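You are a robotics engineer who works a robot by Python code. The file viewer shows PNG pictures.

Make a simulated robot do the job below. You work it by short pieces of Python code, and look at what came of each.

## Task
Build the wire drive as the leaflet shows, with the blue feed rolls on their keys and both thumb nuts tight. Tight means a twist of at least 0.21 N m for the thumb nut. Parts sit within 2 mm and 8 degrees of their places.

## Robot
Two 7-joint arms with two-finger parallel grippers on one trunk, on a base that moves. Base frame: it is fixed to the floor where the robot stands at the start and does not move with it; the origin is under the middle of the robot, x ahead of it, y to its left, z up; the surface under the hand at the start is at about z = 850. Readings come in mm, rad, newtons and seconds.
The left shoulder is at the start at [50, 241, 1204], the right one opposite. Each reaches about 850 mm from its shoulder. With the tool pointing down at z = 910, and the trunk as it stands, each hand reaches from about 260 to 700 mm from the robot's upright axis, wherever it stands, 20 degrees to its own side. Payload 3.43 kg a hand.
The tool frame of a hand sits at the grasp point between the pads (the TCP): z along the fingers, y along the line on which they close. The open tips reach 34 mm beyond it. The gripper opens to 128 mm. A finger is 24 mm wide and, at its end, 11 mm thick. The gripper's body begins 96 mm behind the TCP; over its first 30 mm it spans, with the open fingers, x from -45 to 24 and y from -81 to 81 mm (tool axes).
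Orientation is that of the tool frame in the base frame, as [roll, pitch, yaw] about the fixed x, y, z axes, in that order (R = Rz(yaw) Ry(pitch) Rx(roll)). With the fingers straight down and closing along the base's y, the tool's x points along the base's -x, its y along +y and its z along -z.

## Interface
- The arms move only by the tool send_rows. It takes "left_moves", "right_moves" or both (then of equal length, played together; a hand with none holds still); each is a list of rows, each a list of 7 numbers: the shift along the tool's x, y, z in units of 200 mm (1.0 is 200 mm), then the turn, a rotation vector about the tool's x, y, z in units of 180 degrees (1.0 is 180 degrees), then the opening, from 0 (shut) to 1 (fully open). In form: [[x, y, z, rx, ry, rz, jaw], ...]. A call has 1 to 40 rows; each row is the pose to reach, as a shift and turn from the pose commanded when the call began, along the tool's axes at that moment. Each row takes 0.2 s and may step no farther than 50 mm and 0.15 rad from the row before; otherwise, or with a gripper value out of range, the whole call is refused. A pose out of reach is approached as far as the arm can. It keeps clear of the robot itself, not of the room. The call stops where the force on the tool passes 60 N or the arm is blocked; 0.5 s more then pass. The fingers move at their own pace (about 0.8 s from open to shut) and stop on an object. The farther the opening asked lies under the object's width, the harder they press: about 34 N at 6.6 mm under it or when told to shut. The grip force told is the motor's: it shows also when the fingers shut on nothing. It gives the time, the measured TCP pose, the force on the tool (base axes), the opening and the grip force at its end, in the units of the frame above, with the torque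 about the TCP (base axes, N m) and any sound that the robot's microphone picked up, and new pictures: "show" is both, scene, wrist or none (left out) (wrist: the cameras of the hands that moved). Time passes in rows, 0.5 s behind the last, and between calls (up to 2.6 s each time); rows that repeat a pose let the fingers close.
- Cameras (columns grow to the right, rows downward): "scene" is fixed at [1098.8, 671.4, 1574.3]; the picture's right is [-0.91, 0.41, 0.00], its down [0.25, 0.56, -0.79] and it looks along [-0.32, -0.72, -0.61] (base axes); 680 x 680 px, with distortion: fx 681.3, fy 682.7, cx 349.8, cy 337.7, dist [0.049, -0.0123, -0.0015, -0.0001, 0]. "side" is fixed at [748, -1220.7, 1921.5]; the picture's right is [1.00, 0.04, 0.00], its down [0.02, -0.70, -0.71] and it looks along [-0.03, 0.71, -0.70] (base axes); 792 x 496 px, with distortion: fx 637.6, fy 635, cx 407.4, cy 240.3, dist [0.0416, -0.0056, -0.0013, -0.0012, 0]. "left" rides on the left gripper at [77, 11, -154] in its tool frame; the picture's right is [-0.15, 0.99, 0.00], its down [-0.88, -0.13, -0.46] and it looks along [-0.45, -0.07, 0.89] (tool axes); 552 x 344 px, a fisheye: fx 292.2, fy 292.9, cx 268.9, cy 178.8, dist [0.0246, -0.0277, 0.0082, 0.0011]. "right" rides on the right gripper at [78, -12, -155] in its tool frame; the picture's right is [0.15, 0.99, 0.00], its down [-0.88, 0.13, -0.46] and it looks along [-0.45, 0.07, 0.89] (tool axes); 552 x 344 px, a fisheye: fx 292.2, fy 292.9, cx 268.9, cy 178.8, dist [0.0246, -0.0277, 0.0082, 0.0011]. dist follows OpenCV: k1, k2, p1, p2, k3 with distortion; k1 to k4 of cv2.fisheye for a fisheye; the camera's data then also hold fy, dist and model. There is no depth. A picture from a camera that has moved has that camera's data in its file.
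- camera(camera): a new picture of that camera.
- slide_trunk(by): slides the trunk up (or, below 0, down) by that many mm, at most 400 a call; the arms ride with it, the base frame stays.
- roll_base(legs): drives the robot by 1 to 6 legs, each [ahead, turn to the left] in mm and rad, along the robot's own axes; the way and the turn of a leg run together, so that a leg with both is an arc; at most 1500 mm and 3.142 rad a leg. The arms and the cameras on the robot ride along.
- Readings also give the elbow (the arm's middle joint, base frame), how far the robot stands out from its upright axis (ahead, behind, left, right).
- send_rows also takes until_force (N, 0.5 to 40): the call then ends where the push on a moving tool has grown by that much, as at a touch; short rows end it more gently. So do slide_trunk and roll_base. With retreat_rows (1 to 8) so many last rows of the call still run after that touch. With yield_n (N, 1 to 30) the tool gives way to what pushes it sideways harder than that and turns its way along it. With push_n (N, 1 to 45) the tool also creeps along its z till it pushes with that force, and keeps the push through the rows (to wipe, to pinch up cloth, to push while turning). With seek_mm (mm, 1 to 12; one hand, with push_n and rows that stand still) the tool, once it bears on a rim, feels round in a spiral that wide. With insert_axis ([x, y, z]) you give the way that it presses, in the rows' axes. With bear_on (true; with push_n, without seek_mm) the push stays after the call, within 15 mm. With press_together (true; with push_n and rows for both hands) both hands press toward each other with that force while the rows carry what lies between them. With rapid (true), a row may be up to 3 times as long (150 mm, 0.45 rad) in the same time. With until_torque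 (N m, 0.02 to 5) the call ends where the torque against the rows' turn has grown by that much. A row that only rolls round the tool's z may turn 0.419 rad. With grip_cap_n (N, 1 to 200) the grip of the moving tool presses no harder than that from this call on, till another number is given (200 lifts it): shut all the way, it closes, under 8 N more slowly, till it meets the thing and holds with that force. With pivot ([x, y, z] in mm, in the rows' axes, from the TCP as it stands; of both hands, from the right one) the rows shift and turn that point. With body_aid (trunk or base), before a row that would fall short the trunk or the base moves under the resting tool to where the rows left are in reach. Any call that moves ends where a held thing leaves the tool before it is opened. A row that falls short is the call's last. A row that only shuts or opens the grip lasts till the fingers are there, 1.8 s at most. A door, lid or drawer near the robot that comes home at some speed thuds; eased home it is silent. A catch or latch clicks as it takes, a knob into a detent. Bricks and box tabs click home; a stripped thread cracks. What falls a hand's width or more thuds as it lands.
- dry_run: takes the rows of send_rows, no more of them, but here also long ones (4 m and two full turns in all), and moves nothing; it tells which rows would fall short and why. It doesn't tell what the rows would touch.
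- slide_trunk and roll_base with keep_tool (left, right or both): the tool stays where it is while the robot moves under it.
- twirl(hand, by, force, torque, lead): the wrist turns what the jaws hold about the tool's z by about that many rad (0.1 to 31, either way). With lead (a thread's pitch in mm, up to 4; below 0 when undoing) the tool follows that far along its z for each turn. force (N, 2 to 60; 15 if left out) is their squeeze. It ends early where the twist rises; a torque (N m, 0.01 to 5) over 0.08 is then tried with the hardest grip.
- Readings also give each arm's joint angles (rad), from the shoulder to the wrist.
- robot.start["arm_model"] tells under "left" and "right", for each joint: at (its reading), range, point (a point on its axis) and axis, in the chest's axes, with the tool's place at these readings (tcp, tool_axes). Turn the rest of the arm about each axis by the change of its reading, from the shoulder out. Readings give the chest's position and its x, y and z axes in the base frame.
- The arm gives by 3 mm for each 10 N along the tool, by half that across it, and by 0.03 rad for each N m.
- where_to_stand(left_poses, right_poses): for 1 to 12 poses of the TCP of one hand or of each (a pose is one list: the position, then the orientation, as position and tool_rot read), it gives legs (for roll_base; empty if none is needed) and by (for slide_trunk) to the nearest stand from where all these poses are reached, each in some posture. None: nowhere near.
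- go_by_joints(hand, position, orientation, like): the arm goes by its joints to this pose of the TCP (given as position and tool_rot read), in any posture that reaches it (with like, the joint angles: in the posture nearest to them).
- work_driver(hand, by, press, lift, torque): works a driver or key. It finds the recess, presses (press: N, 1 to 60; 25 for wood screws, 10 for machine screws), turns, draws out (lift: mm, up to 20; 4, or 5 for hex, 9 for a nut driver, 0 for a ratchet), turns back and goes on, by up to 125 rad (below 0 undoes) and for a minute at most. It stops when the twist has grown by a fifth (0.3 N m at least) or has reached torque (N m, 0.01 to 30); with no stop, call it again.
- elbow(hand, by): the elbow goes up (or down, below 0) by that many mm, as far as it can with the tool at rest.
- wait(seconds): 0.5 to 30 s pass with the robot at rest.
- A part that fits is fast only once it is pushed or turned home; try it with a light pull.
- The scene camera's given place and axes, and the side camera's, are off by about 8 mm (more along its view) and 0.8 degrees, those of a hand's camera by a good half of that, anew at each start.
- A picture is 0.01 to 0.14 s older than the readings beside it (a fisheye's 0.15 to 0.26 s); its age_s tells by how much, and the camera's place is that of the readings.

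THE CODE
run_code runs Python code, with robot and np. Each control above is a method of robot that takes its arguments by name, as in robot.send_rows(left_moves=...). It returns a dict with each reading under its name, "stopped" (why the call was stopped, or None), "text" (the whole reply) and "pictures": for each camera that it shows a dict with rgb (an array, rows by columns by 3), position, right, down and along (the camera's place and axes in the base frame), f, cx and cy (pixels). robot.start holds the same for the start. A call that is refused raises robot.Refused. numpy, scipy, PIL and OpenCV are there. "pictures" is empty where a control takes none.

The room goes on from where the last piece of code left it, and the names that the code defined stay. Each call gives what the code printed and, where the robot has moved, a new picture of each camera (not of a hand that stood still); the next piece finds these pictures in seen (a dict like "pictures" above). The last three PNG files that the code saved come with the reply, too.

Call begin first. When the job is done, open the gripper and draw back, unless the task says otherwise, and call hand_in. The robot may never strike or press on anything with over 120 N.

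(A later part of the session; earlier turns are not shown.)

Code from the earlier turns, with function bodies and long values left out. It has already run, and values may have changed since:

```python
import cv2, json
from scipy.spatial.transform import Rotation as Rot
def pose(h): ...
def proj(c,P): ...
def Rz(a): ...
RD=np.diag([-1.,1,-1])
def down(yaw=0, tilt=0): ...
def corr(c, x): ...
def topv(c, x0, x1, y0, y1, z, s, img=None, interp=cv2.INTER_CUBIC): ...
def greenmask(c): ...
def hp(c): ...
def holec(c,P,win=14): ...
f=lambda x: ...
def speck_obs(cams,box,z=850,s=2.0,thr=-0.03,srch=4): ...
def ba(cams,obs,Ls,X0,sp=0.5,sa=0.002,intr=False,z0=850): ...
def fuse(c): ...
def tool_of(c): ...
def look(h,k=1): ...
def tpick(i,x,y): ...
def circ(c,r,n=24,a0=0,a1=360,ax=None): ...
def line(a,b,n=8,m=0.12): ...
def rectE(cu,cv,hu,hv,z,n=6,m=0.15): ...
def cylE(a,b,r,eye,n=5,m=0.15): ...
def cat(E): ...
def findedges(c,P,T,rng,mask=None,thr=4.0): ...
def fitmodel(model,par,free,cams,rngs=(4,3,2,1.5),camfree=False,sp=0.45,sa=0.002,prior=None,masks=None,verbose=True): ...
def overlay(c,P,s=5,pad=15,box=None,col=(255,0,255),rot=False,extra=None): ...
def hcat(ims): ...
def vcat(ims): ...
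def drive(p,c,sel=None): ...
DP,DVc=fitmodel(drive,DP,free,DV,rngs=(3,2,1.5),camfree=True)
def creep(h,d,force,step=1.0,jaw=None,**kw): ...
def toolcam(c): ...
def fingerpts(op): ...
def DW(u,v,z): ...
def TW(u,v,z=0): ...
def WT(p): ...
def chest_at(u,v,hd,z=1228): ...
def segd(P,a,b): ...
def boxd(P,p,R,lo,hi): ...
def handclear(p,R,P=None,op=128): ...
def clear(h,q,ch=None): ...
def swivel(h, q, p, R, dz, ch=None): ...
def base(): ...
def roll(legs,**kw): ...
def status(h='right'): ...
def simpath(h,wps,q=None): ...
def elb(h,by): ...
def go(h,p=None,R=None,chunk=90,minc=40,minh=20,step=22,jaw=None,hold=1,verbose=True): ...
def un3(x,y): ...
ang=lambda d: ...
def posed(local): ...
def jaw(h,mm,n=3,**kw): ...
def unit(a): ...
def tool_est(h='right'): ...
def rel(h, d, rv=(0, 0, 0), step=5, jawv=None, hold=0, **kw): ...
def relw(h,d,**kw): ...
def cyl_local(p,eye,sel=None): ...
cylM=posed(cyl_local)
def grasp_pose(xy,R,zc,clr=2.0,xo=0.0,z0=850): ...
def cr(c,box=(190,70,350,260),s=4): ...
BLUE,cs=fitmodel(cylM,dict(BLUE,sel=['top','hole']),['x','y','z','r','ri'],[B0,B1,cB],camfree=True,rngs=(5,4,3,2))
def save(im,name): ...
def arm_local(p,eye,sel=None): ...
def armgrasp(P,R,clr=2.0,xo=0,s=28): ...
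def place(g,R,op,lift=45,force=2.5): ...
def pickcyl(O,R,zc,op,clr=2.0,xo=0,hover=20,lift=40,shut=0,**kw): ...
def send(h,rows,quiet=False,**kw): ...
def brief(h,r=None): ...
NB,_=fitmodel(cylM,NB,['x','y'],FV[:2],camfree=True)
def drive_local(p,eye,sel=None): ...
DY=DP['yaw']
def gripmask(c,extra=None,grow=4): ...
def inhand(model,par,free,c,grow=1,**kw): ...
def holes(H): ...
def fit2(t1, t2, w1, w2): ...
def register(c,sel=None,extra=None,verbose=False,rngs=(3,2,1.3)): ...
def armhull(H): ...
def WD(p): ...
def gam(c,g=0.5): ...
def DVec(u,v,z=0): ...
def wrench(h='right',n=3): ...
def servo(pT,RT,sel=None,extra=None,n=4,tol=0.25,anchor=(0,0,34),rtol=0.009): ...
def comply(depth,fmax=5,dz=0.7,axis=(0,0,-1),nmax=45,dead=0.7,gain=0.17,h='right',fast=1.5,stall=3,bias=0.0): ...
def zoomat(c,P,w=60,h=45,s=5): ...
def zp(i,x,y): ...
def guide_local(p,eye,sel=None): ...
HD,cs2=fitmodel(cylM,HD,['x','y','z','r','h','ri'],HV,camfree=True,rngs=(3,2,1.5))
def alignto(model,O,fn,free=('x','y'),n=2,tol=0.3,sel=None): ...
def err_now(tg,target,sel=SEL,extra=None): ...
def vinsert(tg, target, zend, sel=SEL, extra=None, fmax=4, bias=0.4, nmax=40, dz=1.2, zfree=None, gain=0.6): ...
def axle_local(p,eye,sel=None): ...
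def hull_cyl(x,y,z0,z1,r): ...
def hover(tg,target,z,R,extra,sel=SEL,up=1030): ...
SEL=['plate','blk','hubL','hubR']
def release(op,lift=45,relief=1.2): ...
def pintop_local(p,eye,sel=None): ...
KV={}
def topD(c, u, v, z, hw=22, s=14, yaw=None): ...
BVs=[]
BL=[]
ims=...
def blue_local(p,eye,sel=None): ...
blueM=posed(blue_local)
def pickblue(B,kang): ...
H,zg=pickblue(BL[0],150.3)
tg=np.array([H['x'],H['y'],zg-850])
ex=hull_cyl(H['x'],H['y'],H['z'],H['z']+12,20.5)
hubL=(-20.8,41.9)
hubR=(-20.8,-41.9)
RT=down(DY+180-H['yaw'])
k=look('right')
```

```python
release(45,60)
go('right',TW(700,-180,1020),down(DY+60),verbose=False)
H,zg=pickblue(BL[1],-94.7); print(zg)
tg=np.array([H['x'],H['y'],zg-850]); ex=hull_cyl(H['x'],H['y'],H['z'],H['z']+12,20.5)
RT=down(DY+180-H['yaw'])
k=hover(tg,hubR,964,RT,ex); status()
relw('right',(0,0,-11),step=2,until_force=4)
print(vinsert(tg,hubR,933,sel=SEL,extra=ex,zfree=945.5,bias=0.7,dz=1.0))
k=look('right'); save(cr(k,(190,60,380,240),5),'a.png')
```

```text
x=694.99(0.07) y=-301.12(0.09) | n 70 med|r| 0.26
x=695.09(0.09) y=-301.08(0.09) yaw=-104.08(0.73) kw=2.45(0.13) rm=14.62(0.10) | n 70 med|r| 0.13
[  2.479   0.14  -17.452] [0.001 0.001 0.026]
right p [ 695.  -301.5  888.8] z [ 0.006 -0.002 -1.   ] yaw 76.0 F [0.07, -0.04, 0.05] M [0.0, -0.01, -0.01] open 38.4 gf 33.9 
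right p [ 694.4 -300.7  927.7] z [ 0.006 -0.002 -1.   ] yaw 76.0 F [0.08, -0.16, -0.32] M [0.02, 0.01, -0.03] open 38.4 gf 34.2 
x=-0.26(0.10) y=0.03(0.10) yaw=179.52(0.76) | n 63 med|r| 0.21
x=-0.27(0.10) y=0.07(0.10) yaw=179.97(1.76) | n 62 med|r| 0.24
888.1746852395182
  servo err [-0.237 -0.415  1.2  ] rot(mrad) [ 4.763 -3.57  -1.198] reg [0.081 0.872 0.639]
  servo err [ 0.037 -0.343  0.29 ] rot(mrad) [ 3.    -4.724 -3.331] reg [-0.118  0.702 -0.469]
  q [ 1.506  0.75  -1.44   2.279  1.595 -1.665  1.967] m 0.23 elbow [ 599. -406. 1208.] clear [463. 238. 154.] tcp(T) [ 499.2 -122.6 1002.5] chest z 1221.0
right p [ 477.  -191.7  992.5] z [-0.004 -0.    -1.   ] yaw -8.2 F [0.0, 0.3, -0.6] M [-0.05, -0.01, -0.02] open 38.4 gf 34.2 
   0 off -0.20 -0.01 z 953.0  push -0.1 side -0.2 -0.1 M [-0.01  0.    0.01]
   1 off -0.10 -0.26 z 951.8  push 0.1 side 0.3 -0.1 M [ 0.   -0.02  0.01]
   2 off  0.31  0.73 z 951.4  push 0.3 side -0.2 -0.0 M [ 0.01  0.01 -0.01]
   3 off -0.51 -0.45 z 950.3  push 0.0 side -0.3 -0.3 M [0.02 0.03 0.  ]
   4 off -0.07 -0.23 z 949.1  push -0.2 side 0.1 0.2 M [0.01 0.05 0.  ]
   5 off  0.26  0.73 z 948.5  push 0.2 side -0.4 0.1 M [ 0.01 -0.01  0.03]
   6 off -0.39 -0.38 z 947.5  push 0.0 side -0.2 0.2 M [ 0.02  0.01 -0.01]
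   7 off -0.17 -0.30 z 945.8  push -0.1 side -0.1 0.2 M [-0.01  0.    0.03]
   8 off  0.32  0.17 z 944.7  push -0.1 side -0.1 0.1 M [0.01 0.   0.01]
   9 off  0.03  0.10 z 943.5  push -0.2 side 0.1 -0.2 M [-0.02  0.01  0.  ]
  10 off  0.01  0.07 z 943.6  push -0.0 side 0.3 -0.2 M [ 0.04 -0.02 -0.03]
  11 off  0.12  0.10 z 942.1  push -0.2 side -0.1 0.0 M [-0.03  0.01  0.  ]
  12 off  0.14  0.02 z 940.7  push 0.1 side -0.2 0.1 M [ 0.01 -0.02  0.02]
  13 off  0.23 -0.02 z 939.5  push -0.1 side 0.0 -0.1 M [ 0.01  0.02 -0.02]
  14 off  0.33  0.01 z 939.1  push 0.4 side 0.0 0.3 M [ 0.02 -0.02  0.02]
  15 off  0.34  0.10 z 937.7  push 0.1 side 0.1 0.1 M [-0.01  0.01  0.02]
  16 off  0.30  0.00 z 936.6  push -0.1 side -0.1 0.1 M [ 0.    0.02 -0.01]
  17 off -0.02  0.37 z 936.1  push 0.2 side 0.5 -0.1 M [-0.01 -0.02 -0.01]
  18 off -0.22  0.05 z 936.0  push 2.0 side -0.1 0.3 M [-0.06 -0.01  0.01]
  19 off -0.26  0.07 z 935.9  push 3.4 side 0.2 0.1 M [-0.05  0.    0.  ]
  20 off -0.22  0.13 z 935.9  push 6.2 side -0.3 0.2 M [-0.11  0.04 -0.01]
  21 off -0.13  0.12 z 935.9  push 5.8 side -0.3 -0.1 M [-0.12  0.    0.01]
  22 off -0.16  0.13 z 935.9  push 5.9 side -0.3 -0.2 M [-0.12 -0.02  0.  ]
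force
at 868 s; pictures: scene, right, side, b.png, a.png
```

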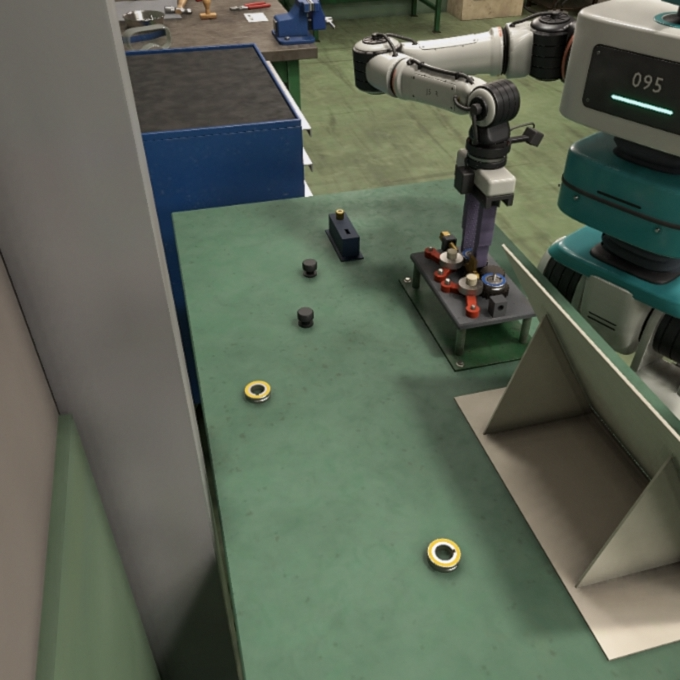

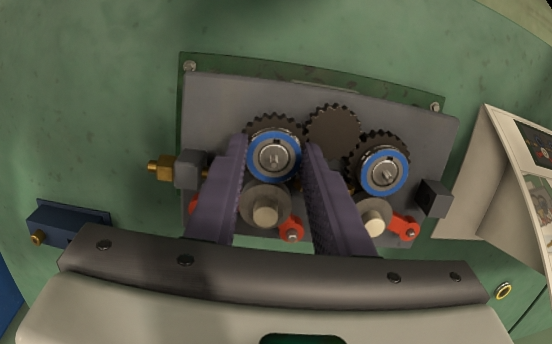

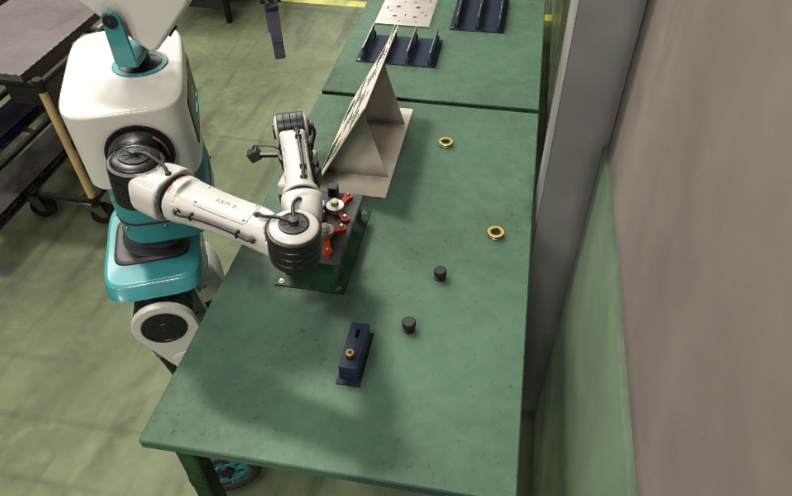

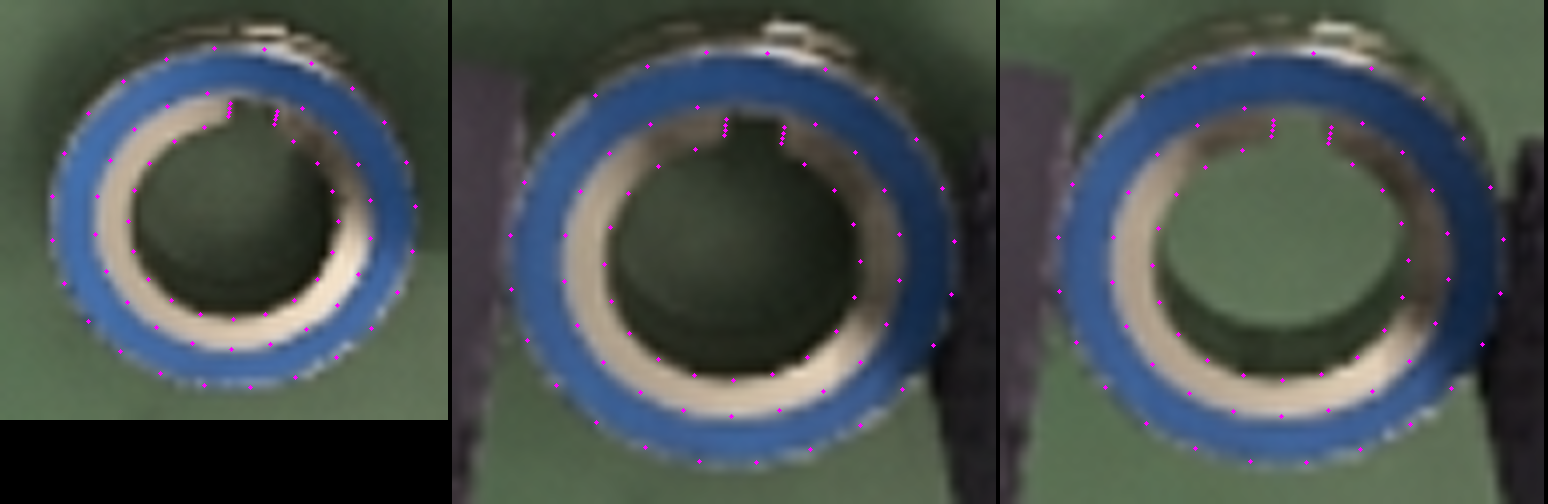

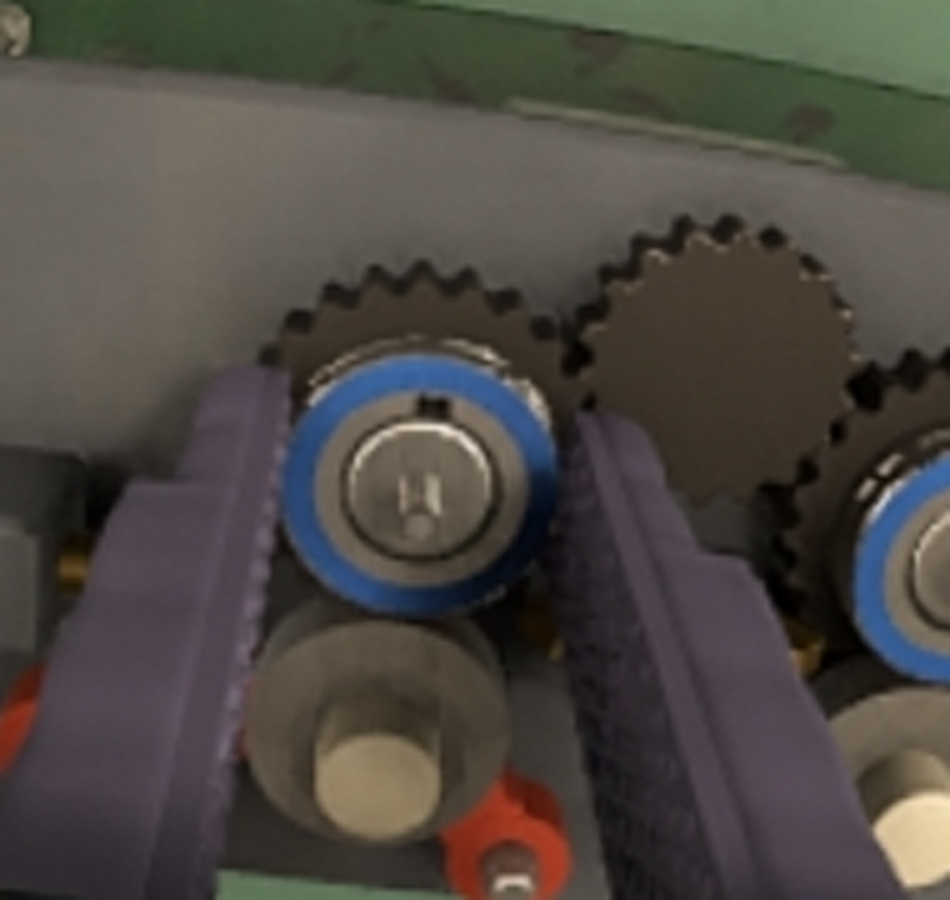

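```python
import inspect
release(45,60)
status()
```

```text
q [ 1.569  0.744 -1.391  2.267  1.686 -1.707  1.974] m 0.25 elbow [ 596. -406. 1229.] clear [466. 255. 157.] tcp(T) [ 498.6 -123.  1034.4] chest z 1223.0
at 874 s; pictures: scene, right, side
```

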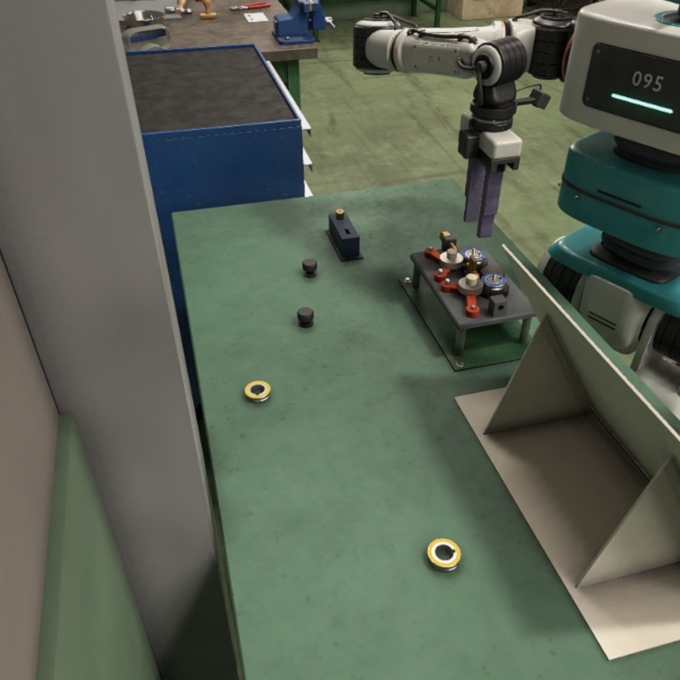

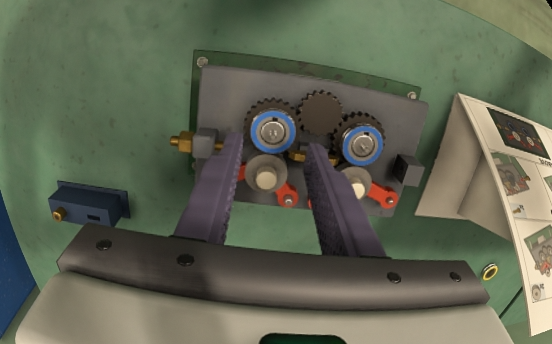

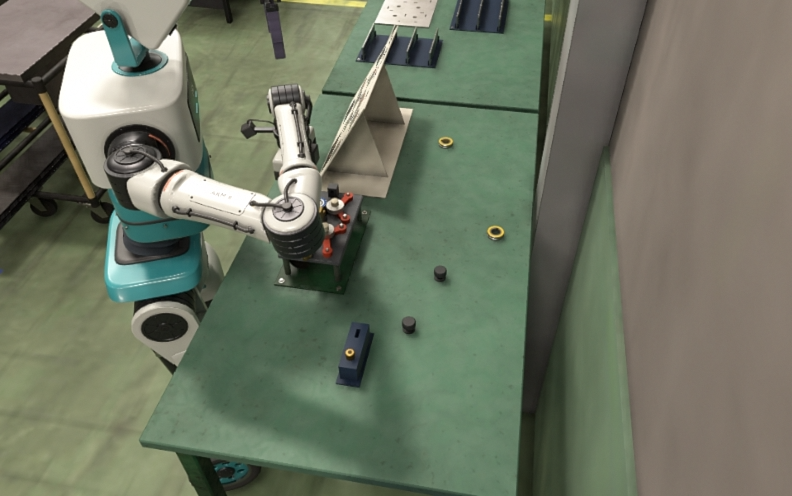

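```python
print(NB,HD,DP.keys() if isinstance(DP,dict) else type(DP))
c=look('right')
import cv2
im=cv2.resize(c['rgb'][80:220,220:430],None,fx=6,fy=6,interpolation=cv2.INTER_CUBIC); save(im,'a.png')
```

```text
{'x': np.float64(895.9155947282517), 'y': np.float64(-256.9326323418812), 'z': 876, 'yaw': 0, 'r': 13.9, 'h': 26, 'rb': 13.1} {'x': np.float64(601.3682801413968), 'y': np.float64(-499.9160819297081), 'z': np.float64(911.0154870691172), 'yaw': 0, 'r': np.float64(7.956829207411769), 'h': np.float64(17.1822194970217), 'ri': np.float64(3.822941275742181)} dict_keys(['x', 'y', 'yaw', 'zp', 'pu', 'pu0', 'pv', 'zs', 'su', 'sv', 'ou', 'ov', 'hu', 'hv', 'hz', 'hr', 'iu', 'iv', 'iz', 'ir', 'qu', 'qv', 'qz', 'qr', 'bu', 'bv', 'bhu', 'bhv', 'bz', 'zb'])
at 874 s; pictures: a.png
```

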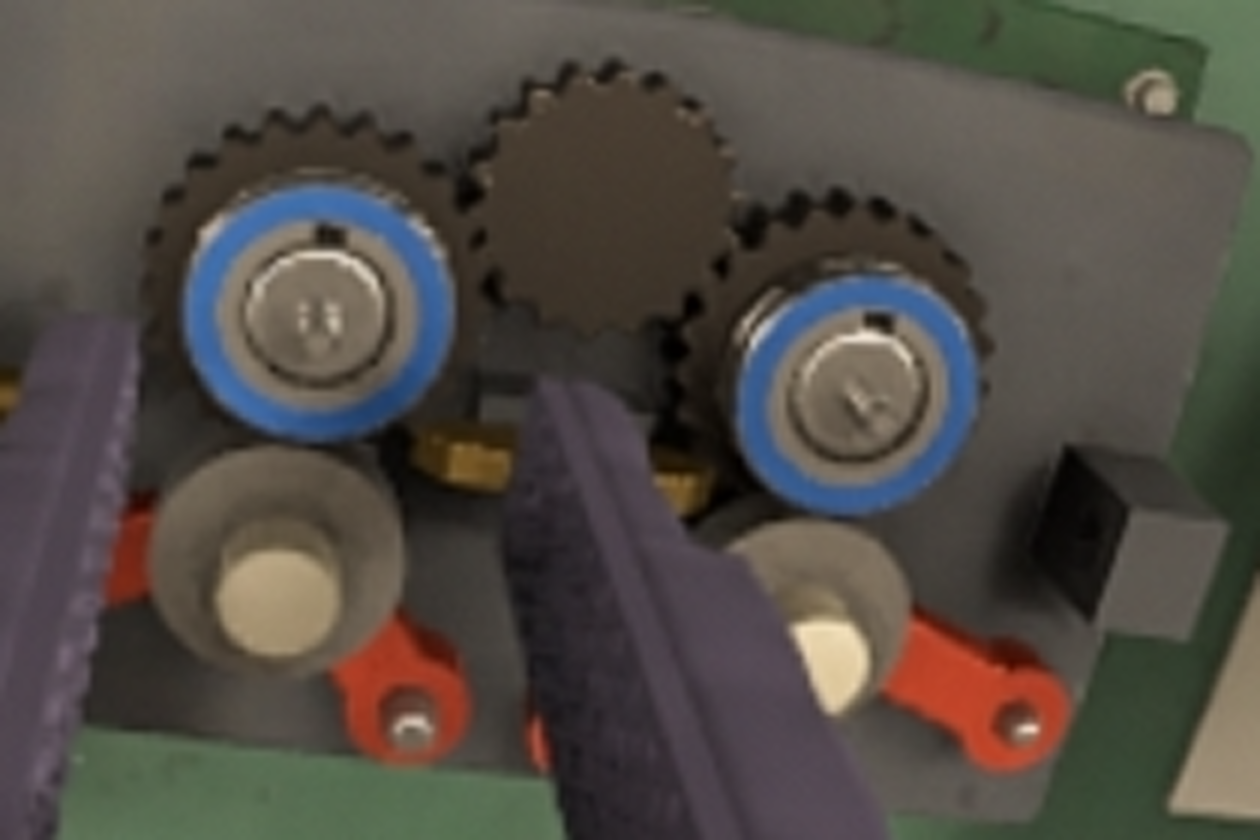

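```python
R=down(DY,0)
nA=TW(755,-293,876); nB=TW(800,-135,876)
print(np.round(R,3),np.round(RD,3))
go('right',pose('right')[0]*[1,1,0]+[0,0,1050],None,verbose=False)
go('right',np.r_[nA[:2],1000],R,jaw=50/128,hold=3)
c1=look('right')
go('right',np.r_[nA[:2],945],R,hold=3)
c2=look('right')
NA,_=fitmodel(cylM,dict(NB,x=nA[0],y=nA[1]),['x','y','z'],[c1,c2],rngs=(8,6,4,3,2,1.5))
print(WT(np.array([NA['x'],NA['y'],NA['z']])))
save(hcat([overlay(c1,cylM(NA,c1)[0],8),overlay(c2,cylM(NA,c2)[0],8)]),'a.png')
```

```text
[[-0.99   0.141  0.   ]
 [ 0.141  0.99   0.   ]
 [ 0.     0.    -1.   ]] [[-1.  0.  0.]
 [ 0.  1.  0.]
 [ 0.  0. -1.]]
right p [ 708.1 -396.5  999.1] z [ 0.001 -0.001 -1.   ] yaw -7.6 F [-0.09, -0.13, -0.24] M [0.0, -0.01, 0.02] open 50.3 gf 0.0 
  q [ 1.464  1.115 -1.388  1.56   1.52  -1.658  0.867] m 0.35 elbow [ 550. -508. 1210.] clear [492. 410. 357.] tcp(T) [ 756.9 -292.7  999.1] chest z 1222.9
right p [ 706.3 -395.3  945.6] z [ 0.003 -0.002 -1.   ] yaw -8.1 F [0.02, -0.15, -0.61] M [-0.02, -0.02, -0.01] open 50.3 gf 0.1 
  q [ 1.347  1.112 -1.417  1.557  1.47  -1.522  0.878] m 0.49 elbow [ 551. -508. 1198.] clear [493. 397. 355.] tcp(T) [ 755.  -291.8  945.6] chest z 1229.1
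x=709.84(0.37) y=-393.92(0.10) z=877.49(1.15) | n 73 med|r| 0.19
[ 758.283 -289.922  877.494]
at 880 s; pictures: scene, right, side, a.png
```

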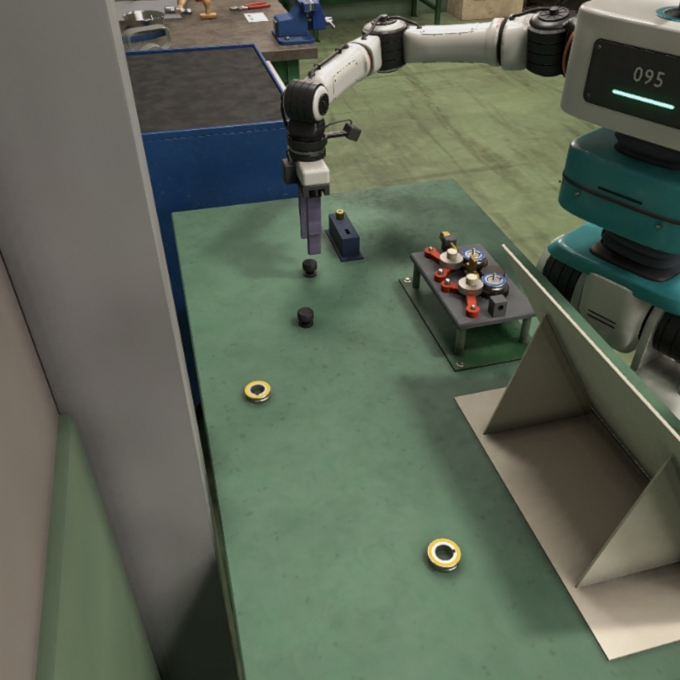

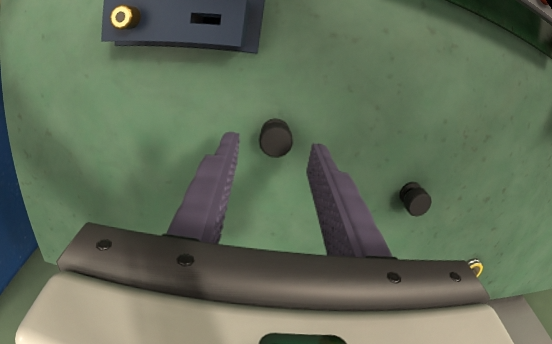

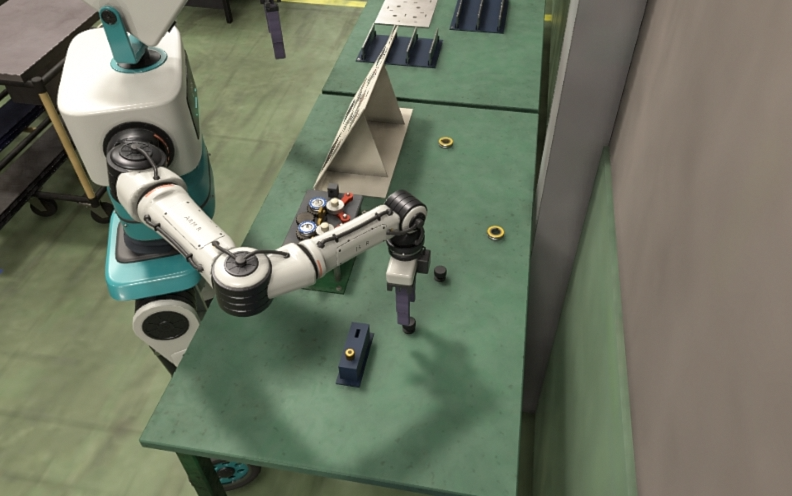

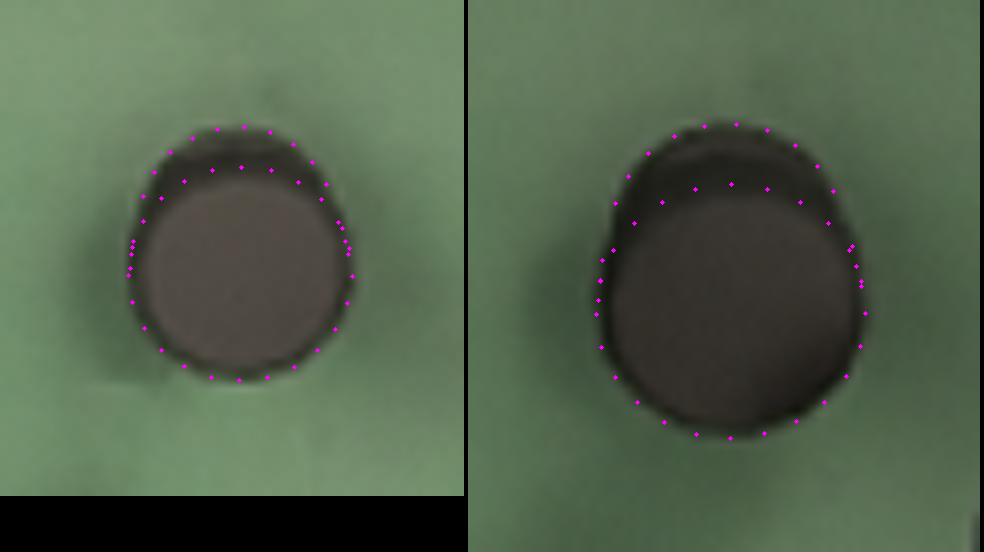

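```python
cs=[c1,c2]
ctr=np.array([NA['x'],NA['y'],940])
for yw,off in[(90,(0,0,0)),(170,(0,0,0)),(90,(0,-60,10))]:
    go('right',ctr+Rz(DY)@np.array(off,float),down(DY+np.radians(yw),0),hold=3,verbose=False); cs.append(look('right'))
go('right',ctr,down(DY+np.radians(90),0),hold=0,verbose=False)
go('right',ctr,R,hold=3); cs.append(look('right'))
save(hcat([zoomat(c,np.array([[NA['x'],NA['y'],865]]),30,30,8)[0] for c in cs[2:]]),'a.png')
```

```text
right p [ 709.4 -394.8  939.9] z [ 0.001  0.005 -1.   ] yaw -8.1 F [-0.42, 0.11, 0.04] M [-0.03, -0.01, -0.01] open 50.3 gf 0.0 
  q [ 1.312  1.1   -1.382  1.532  1.461 -1.52   0.864] m 0.49 elbow [ 549. -507. 1191.] clear [493. 398. 357.] tcp(T) [ 758.  -290.9  939.9] chest z 1229.1
at 885 s; pictures: scene, right, side, a.png
```

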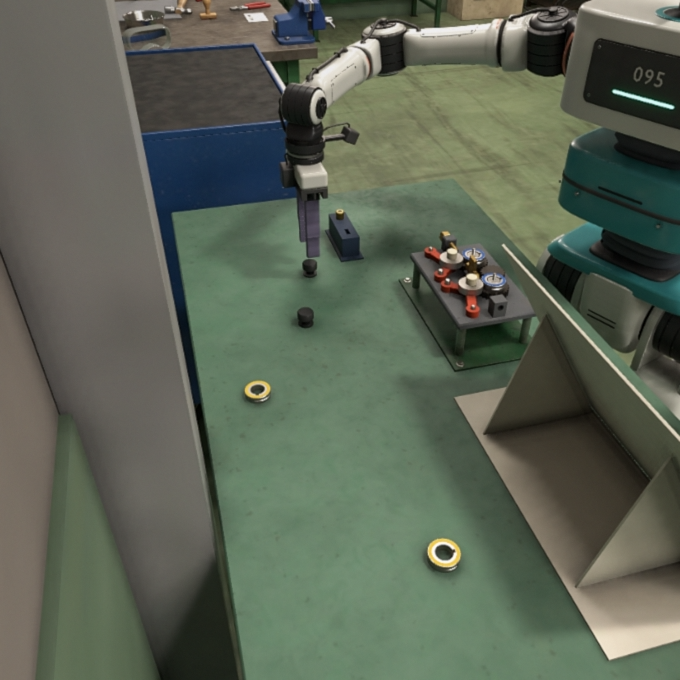

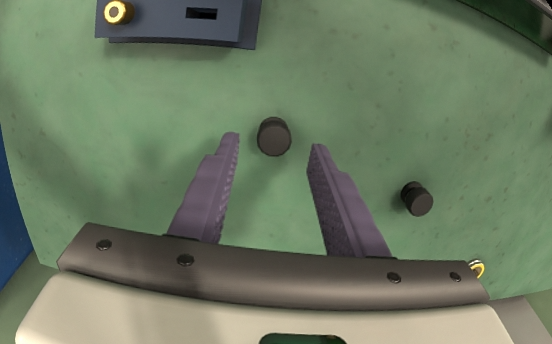

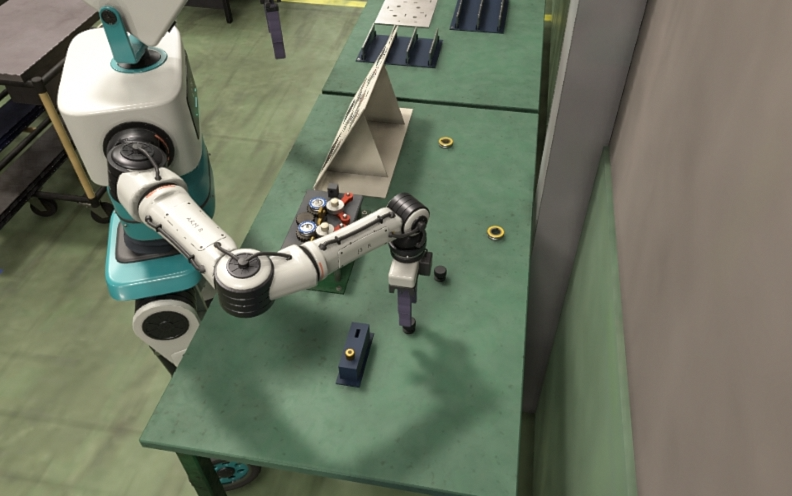

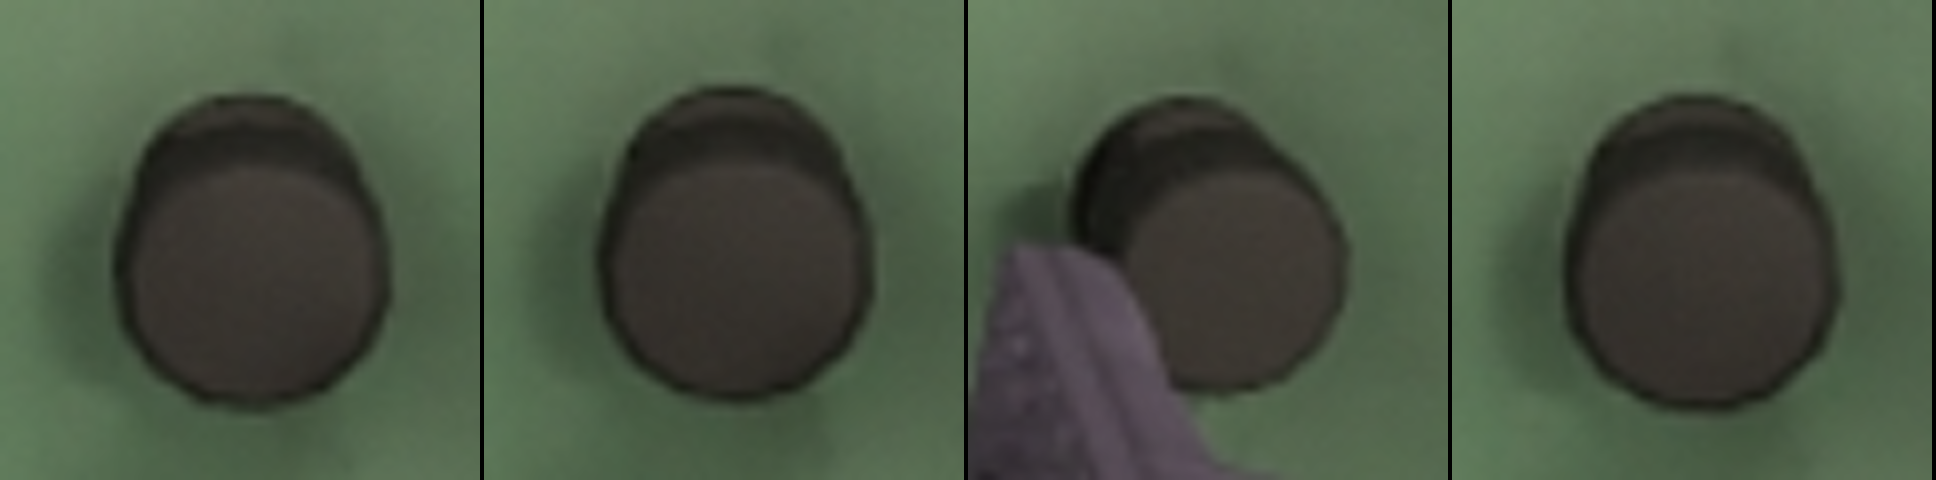

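```python
def nut_local(p,e,sel=None):
    # origin: centre of the flange's underside
    az=np.degrees(np.arctan2(e[1],e[0])); L=[]
    L.append(circ((0,0,p['h']-p['ch']),p['r'],17,az+80,az+280))      # far rim of knob
    L.append(circ((0,0,p['h']),p['rt'],11,az-65,az+65))              # near edge of top face
    L.append(circ((0,0,0.3),p['rb'],11,az-55,az+55))                 # near foot of flange
    return np.vstack([a for a,b in L]),np.vstack([b for a,b in L])
nutM=posed(nut_local)
for c in cs: c['mask']=gripmask(c,grow=2)
N0=dict(x=NA['x'],y=NA['y'],z=850,yaw=0,h=26.5,ch=1.2,r=13.9,rt=12.7,rb=13.0)
NN,ks=fitmodel(nutM,N0,['x','y','h','r','rt','rb'],cs,rngs=(3,2,1.5,1.2),camfree=True)
print(NN)
save(hcat([overlay(k,nutM(NN,k)[0],7,pad=6) for k in ks]),'a.png')
for k,c in zip(ks,cs): print(k['position']-c['position'])
```

```text
x=710.32(0.46) y=-393.97(0.29) h=25.96(1.04) r=14.16(0.12) rt=12.69(0.14) rb=13.35(0.30) | n 222 med|r| 0.12
{'x': np.float64(710.3245946018397), 'y': np.float64(-393.9665128229381), 'z': 850, 'yaw': 0, 'h': np.float64(25.96093615246496), 'ch': 1.2, 'r': np.float64(14.155048264489421), 'rt': np.float64(12.685930682746706), 'rb': np.float64(13.353864747445908)}
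[-0.059 -0.065 -0.068]
[-0.052 -0.056  0.039]
[-0.1   -0.039 -0.069]
[ 0.191 -0.267  0.141]
[-0.043  0.294  0.092]
[ 0.062  0.134 -0.055]
at 885 s; pictures: a.png
```

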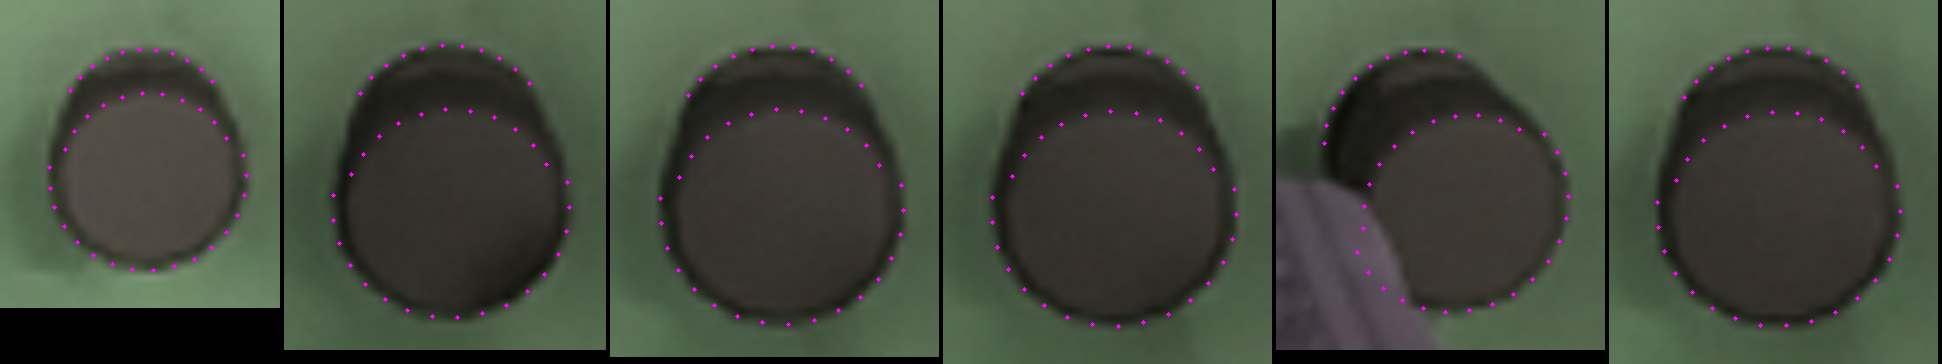

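```python
def picknut(N,R,clr=14,op=40):
    g=np.array([N['x'],N['y'],850+clr+34.])
    go('right',g+[0,0,60],R,jaw=op/128,verbose=False)
    go('right',g+[0,0,17],R,hold=3,verbose=False)
    for zz in(17,0,0,0):
        c=look('right'); c['mask']=gripmask(c,grow=1); P,_=fitmodel(nutM,N,['x','y'],[c],rngs=(4,3,2,1.5)); tp,tR=tool_of(c)
        ax=tp+tR[:,2]*((tp[2]-870)/-tR[2,2]); d=np.array([P['x']-ax[0],P['y']-ax[1],g[2]-tp[2]]); print('corr',d,'tilt',tR[:2,2]); N=P
        assert np.linalg.norm(d[:2])<4.5
        if zz==0 and np.linalg.norm(d[:2])<0.35 and abs(d[2])<0.8: break
        r=relw('right',d*[.9,.9,1],step=3,until_force=4,hold=3,quiet=True); assert not r['stopped']
    im=overlay(c,nutM(P,c)[0],6)
    r=jaw('right',0,6); g1=look('right'); zg=tool_of(g1)[0][2]
    relw('right',(0,0,40),step=8,hold=3); g2=look('right')
    Q,tc=inhand(nutM,dict(NN,R0=RD,x=0,y=0,z=zg-850,yaw=0),['x','y'],g2)
    save(hcat([im,cr(g1,s=3),overlay(tc,nutM(Q,tc)[0],7)]),'a.png')
    return Q,zg,g1,g2
QA,zgA,g1,g2=picknut(NN,R)
print(QA,zgA)
```

```text
x=710.51(0.11) y=-393.02(0.12) | n 39 med|r| 0.24
corr [  0.277   0.873 -15.221] tilt [-0.004 -0.003]
x=708.51(0.11) y=-392.94(0.13) | n 38 med|r| 0.20
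corr [-0.177  0.099 -0.266] tilt [-0.005 -0.003]
right p [ 709.9 -391.9  898.8] z [-0.003 -0.003 -1.   ] yaw -8.1 F [0.06, -0.06, 0.12] M [-0.01, 0.02, -0.04] open 27.5 gf 33.9 
right p [ 709.6 -392.2  937.4] z [-0.003 -0.003 -1.   ] yaw -8.1 F [-0.29, 0.04, 0.19] M [-0.03, 0.03, -0.02] open 27.5 gf 34.1 
x=0.26(0.12) y=0.19(0.16) | n 29 med|r| 0.25
{'x': np.float64(0.2589494154263562), 'y': np.float64(0.19114302152193216), 'z': np.float64(48.26645938345462), 'yaw': 0, 'h': np.float64(25.96093615246496), 'ch': 1.2, 'r': np.float64(14.155048264489421), 'rt': np.float64(12.685930682746706), 'rb': np.float64(13.353864747445908), 'R0': array([[-1.,  0.,  0.],
       [ 0.,  1.,  0.],
       [ 0.,  0., -1.]])} 898.2664593834546
at 893 s; pictures: scene, right, side, a.png
```

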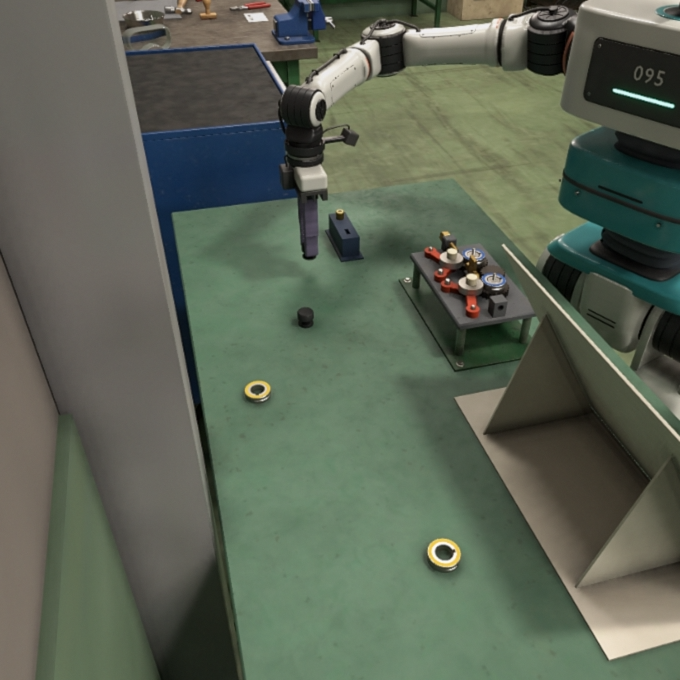

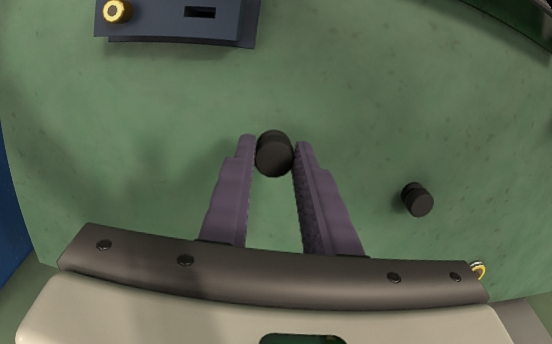

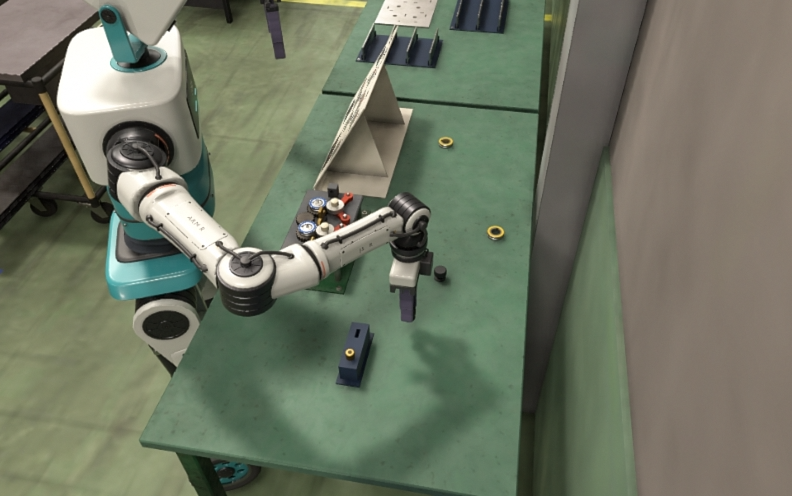

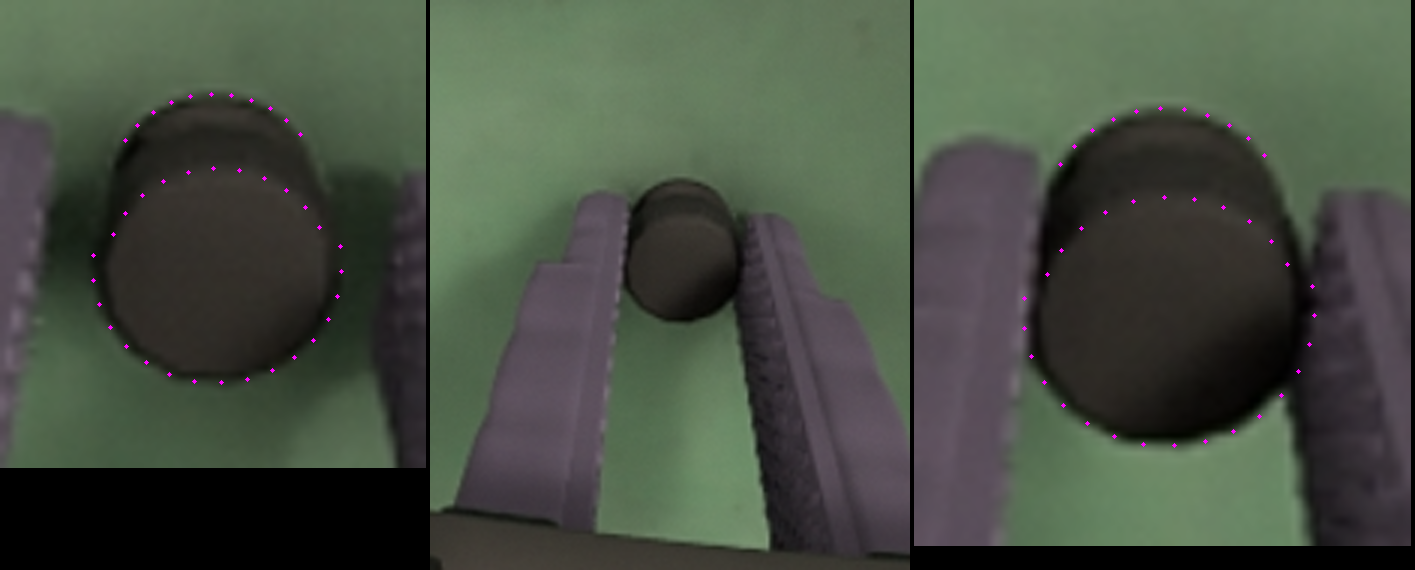

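```python
tg=np.array([QA['x'],QA['y'],QA['z']])
exN=hull_cyl(tg[0],tg[1],tg[2]-27,tg[2]+0.5,15)
print(hubL,hubR)
k=hover(tg,(-20.75,41.9),968,R,exN,up=1050)
status()
save(overlay(k,drive(DP,k,SEL)[0],4),'a.png')
```

```text
(-20.8, 41.9) (-20.8, -41.9)
  servo err [ 0.307 -0.587 -0.736] rot(mrad) [ 3.04  -0.285  0.514] reg [0.386 0.347 0.193]
  servo err [ 0.539 -0.667  0.05 ] rot(mrad) [2.813 0.178 1.086] reg [ 0.564  0.365 -0.078]
  servo err [-0.132  0.585  0.306] rot(mrad) [1.928 0.117 0.299] reg [ 0.036 -0.117  0.382]
  q [ 1.442  0.457 -1.363  2.033  1.532 -1.754  1.998] m 0.25 elbow [ 604. -319. 1198.] clear [391. 184.  73.] tcp(T) [ 499.   -40.4 1015.5] chest z 1231.9
at 901 s; pictures: scene, right, side, a.png
```

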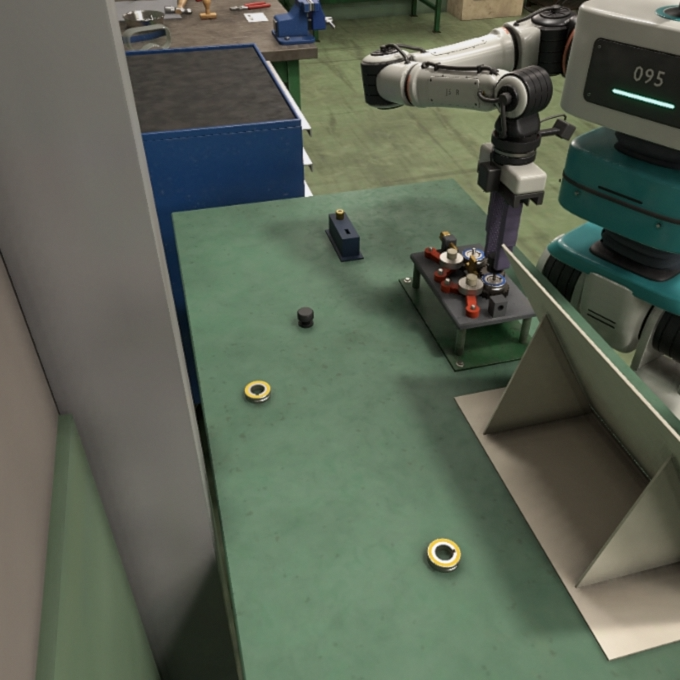

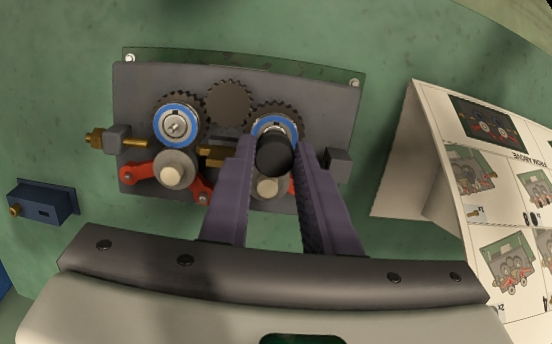

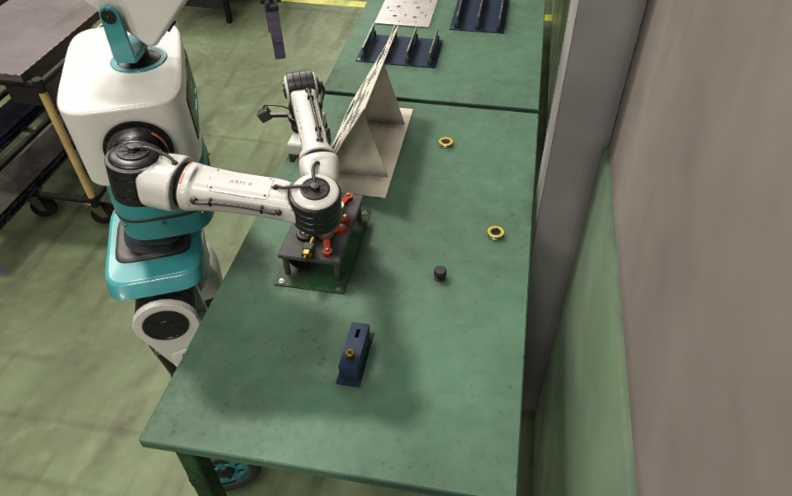

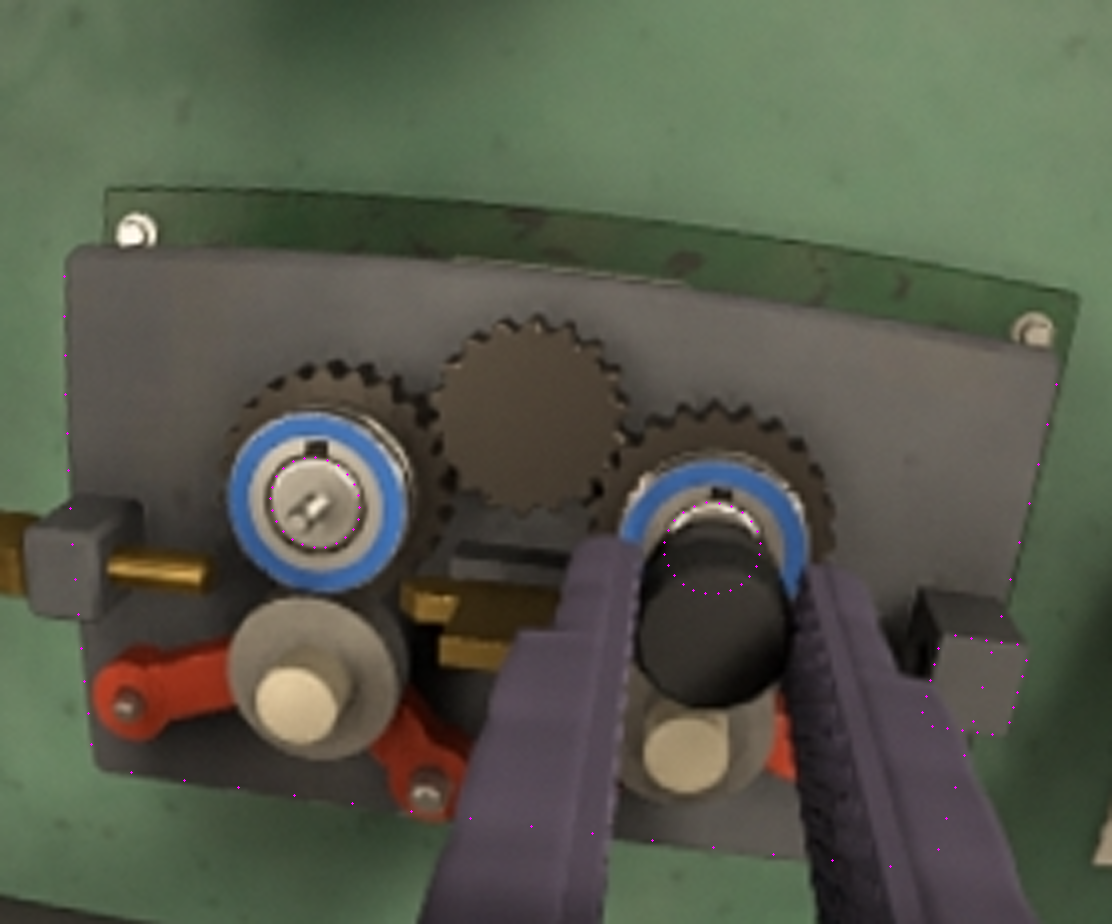

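```python
res=vinsert(tg,(-20.75,41.9),947,sel=SEL,extra=exN,fmax=4,zfree=960,bias=0.2)
print(res); c=look('right'); save(cr(c,(160,80,370,230),6),'a.png')
```

```text
0 off  0.14 -0.50 z 967.7  push -0.1 side -0.4 -0.0 M [-0.02 -0.02  0.01]
   1 off -0.04 -0.69 z 966.7  push 0.1 side -0.2 0.0 M [-0.01 -0.01 -0.03]
   2 off  0.17  0.39 z 965.8  push -0.2 side 0.4 0.1 M [0.   0.03 0.02]
   3 off  0.23 -0.63 z 964.1  push -0.1 side 0.3 -0.2 M [-0.01  0.04  0.01]
   4 off  0.33  0.48 z 963.2  push 0.2 side -0.1 0.2 M [0.   0.01 0.04]
   5 off -0.45  0.02 z 961.9  push 0.2 side 0.0 -0.1 M [-0.01  0.02 -0.02]
   6 off -0.70  0.08 z 961.2  push 0.0 side 0.1 -0.2 M [ 0.    0.   -0.04]
   7 off  0.21 -0.21 z 960.2  push 1.0 side -0.8 0.3 M [0.04 0.02 0.02]
   8 off  0.20 -0.32 z 958.8  push 0.3 side -0.7 0.3 M [0.02 0.   0.  ]
   9 off  0.01 -0.17 z 958.5  push 0.4 side -0.4 -0.0 M [-0.03 -0.01  0.03]
  10 off  0.16 -0.00 z 956.9  push -0.0 side 0.3 -0.2 M [ 0.05  0.02 -0.01]
  11 off  0.04  0.02 z 954.8  push 0.2 side -0.5 0.1 M [-0.02  0.04  0.02]
  12 off -0.40  0.22 z 953.5  push -1.1 side -0.8 1.1 M [-0.02  0.06  0.  ]
  13 off -0.42  0.23 z 953.5  push -0.0 side -0.3 0.4 M [-0.02  0.04  0.01]
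  14 off -0.39  0.24 z 953.5  push 4.9 side 0.1 -0.6 M [-0.08  0.04  0.01]
  15 off -0.42  0.24 z 953.5  push 5.0 side 0.0 -0.5 M [-0.07  0.01  0.  ]
  16 off -0.40  0.23 z 953.5  push 4.9 side 0.2 -0.2 M [-0.06  0.02  0.01]
  17 off -0.38  0.24 z 953.5  push 4.7 side 0.1 -0.5 M [-0.02  0.02  0.01]
force
at 921 s; pictures: scene, right, side, a.png
```

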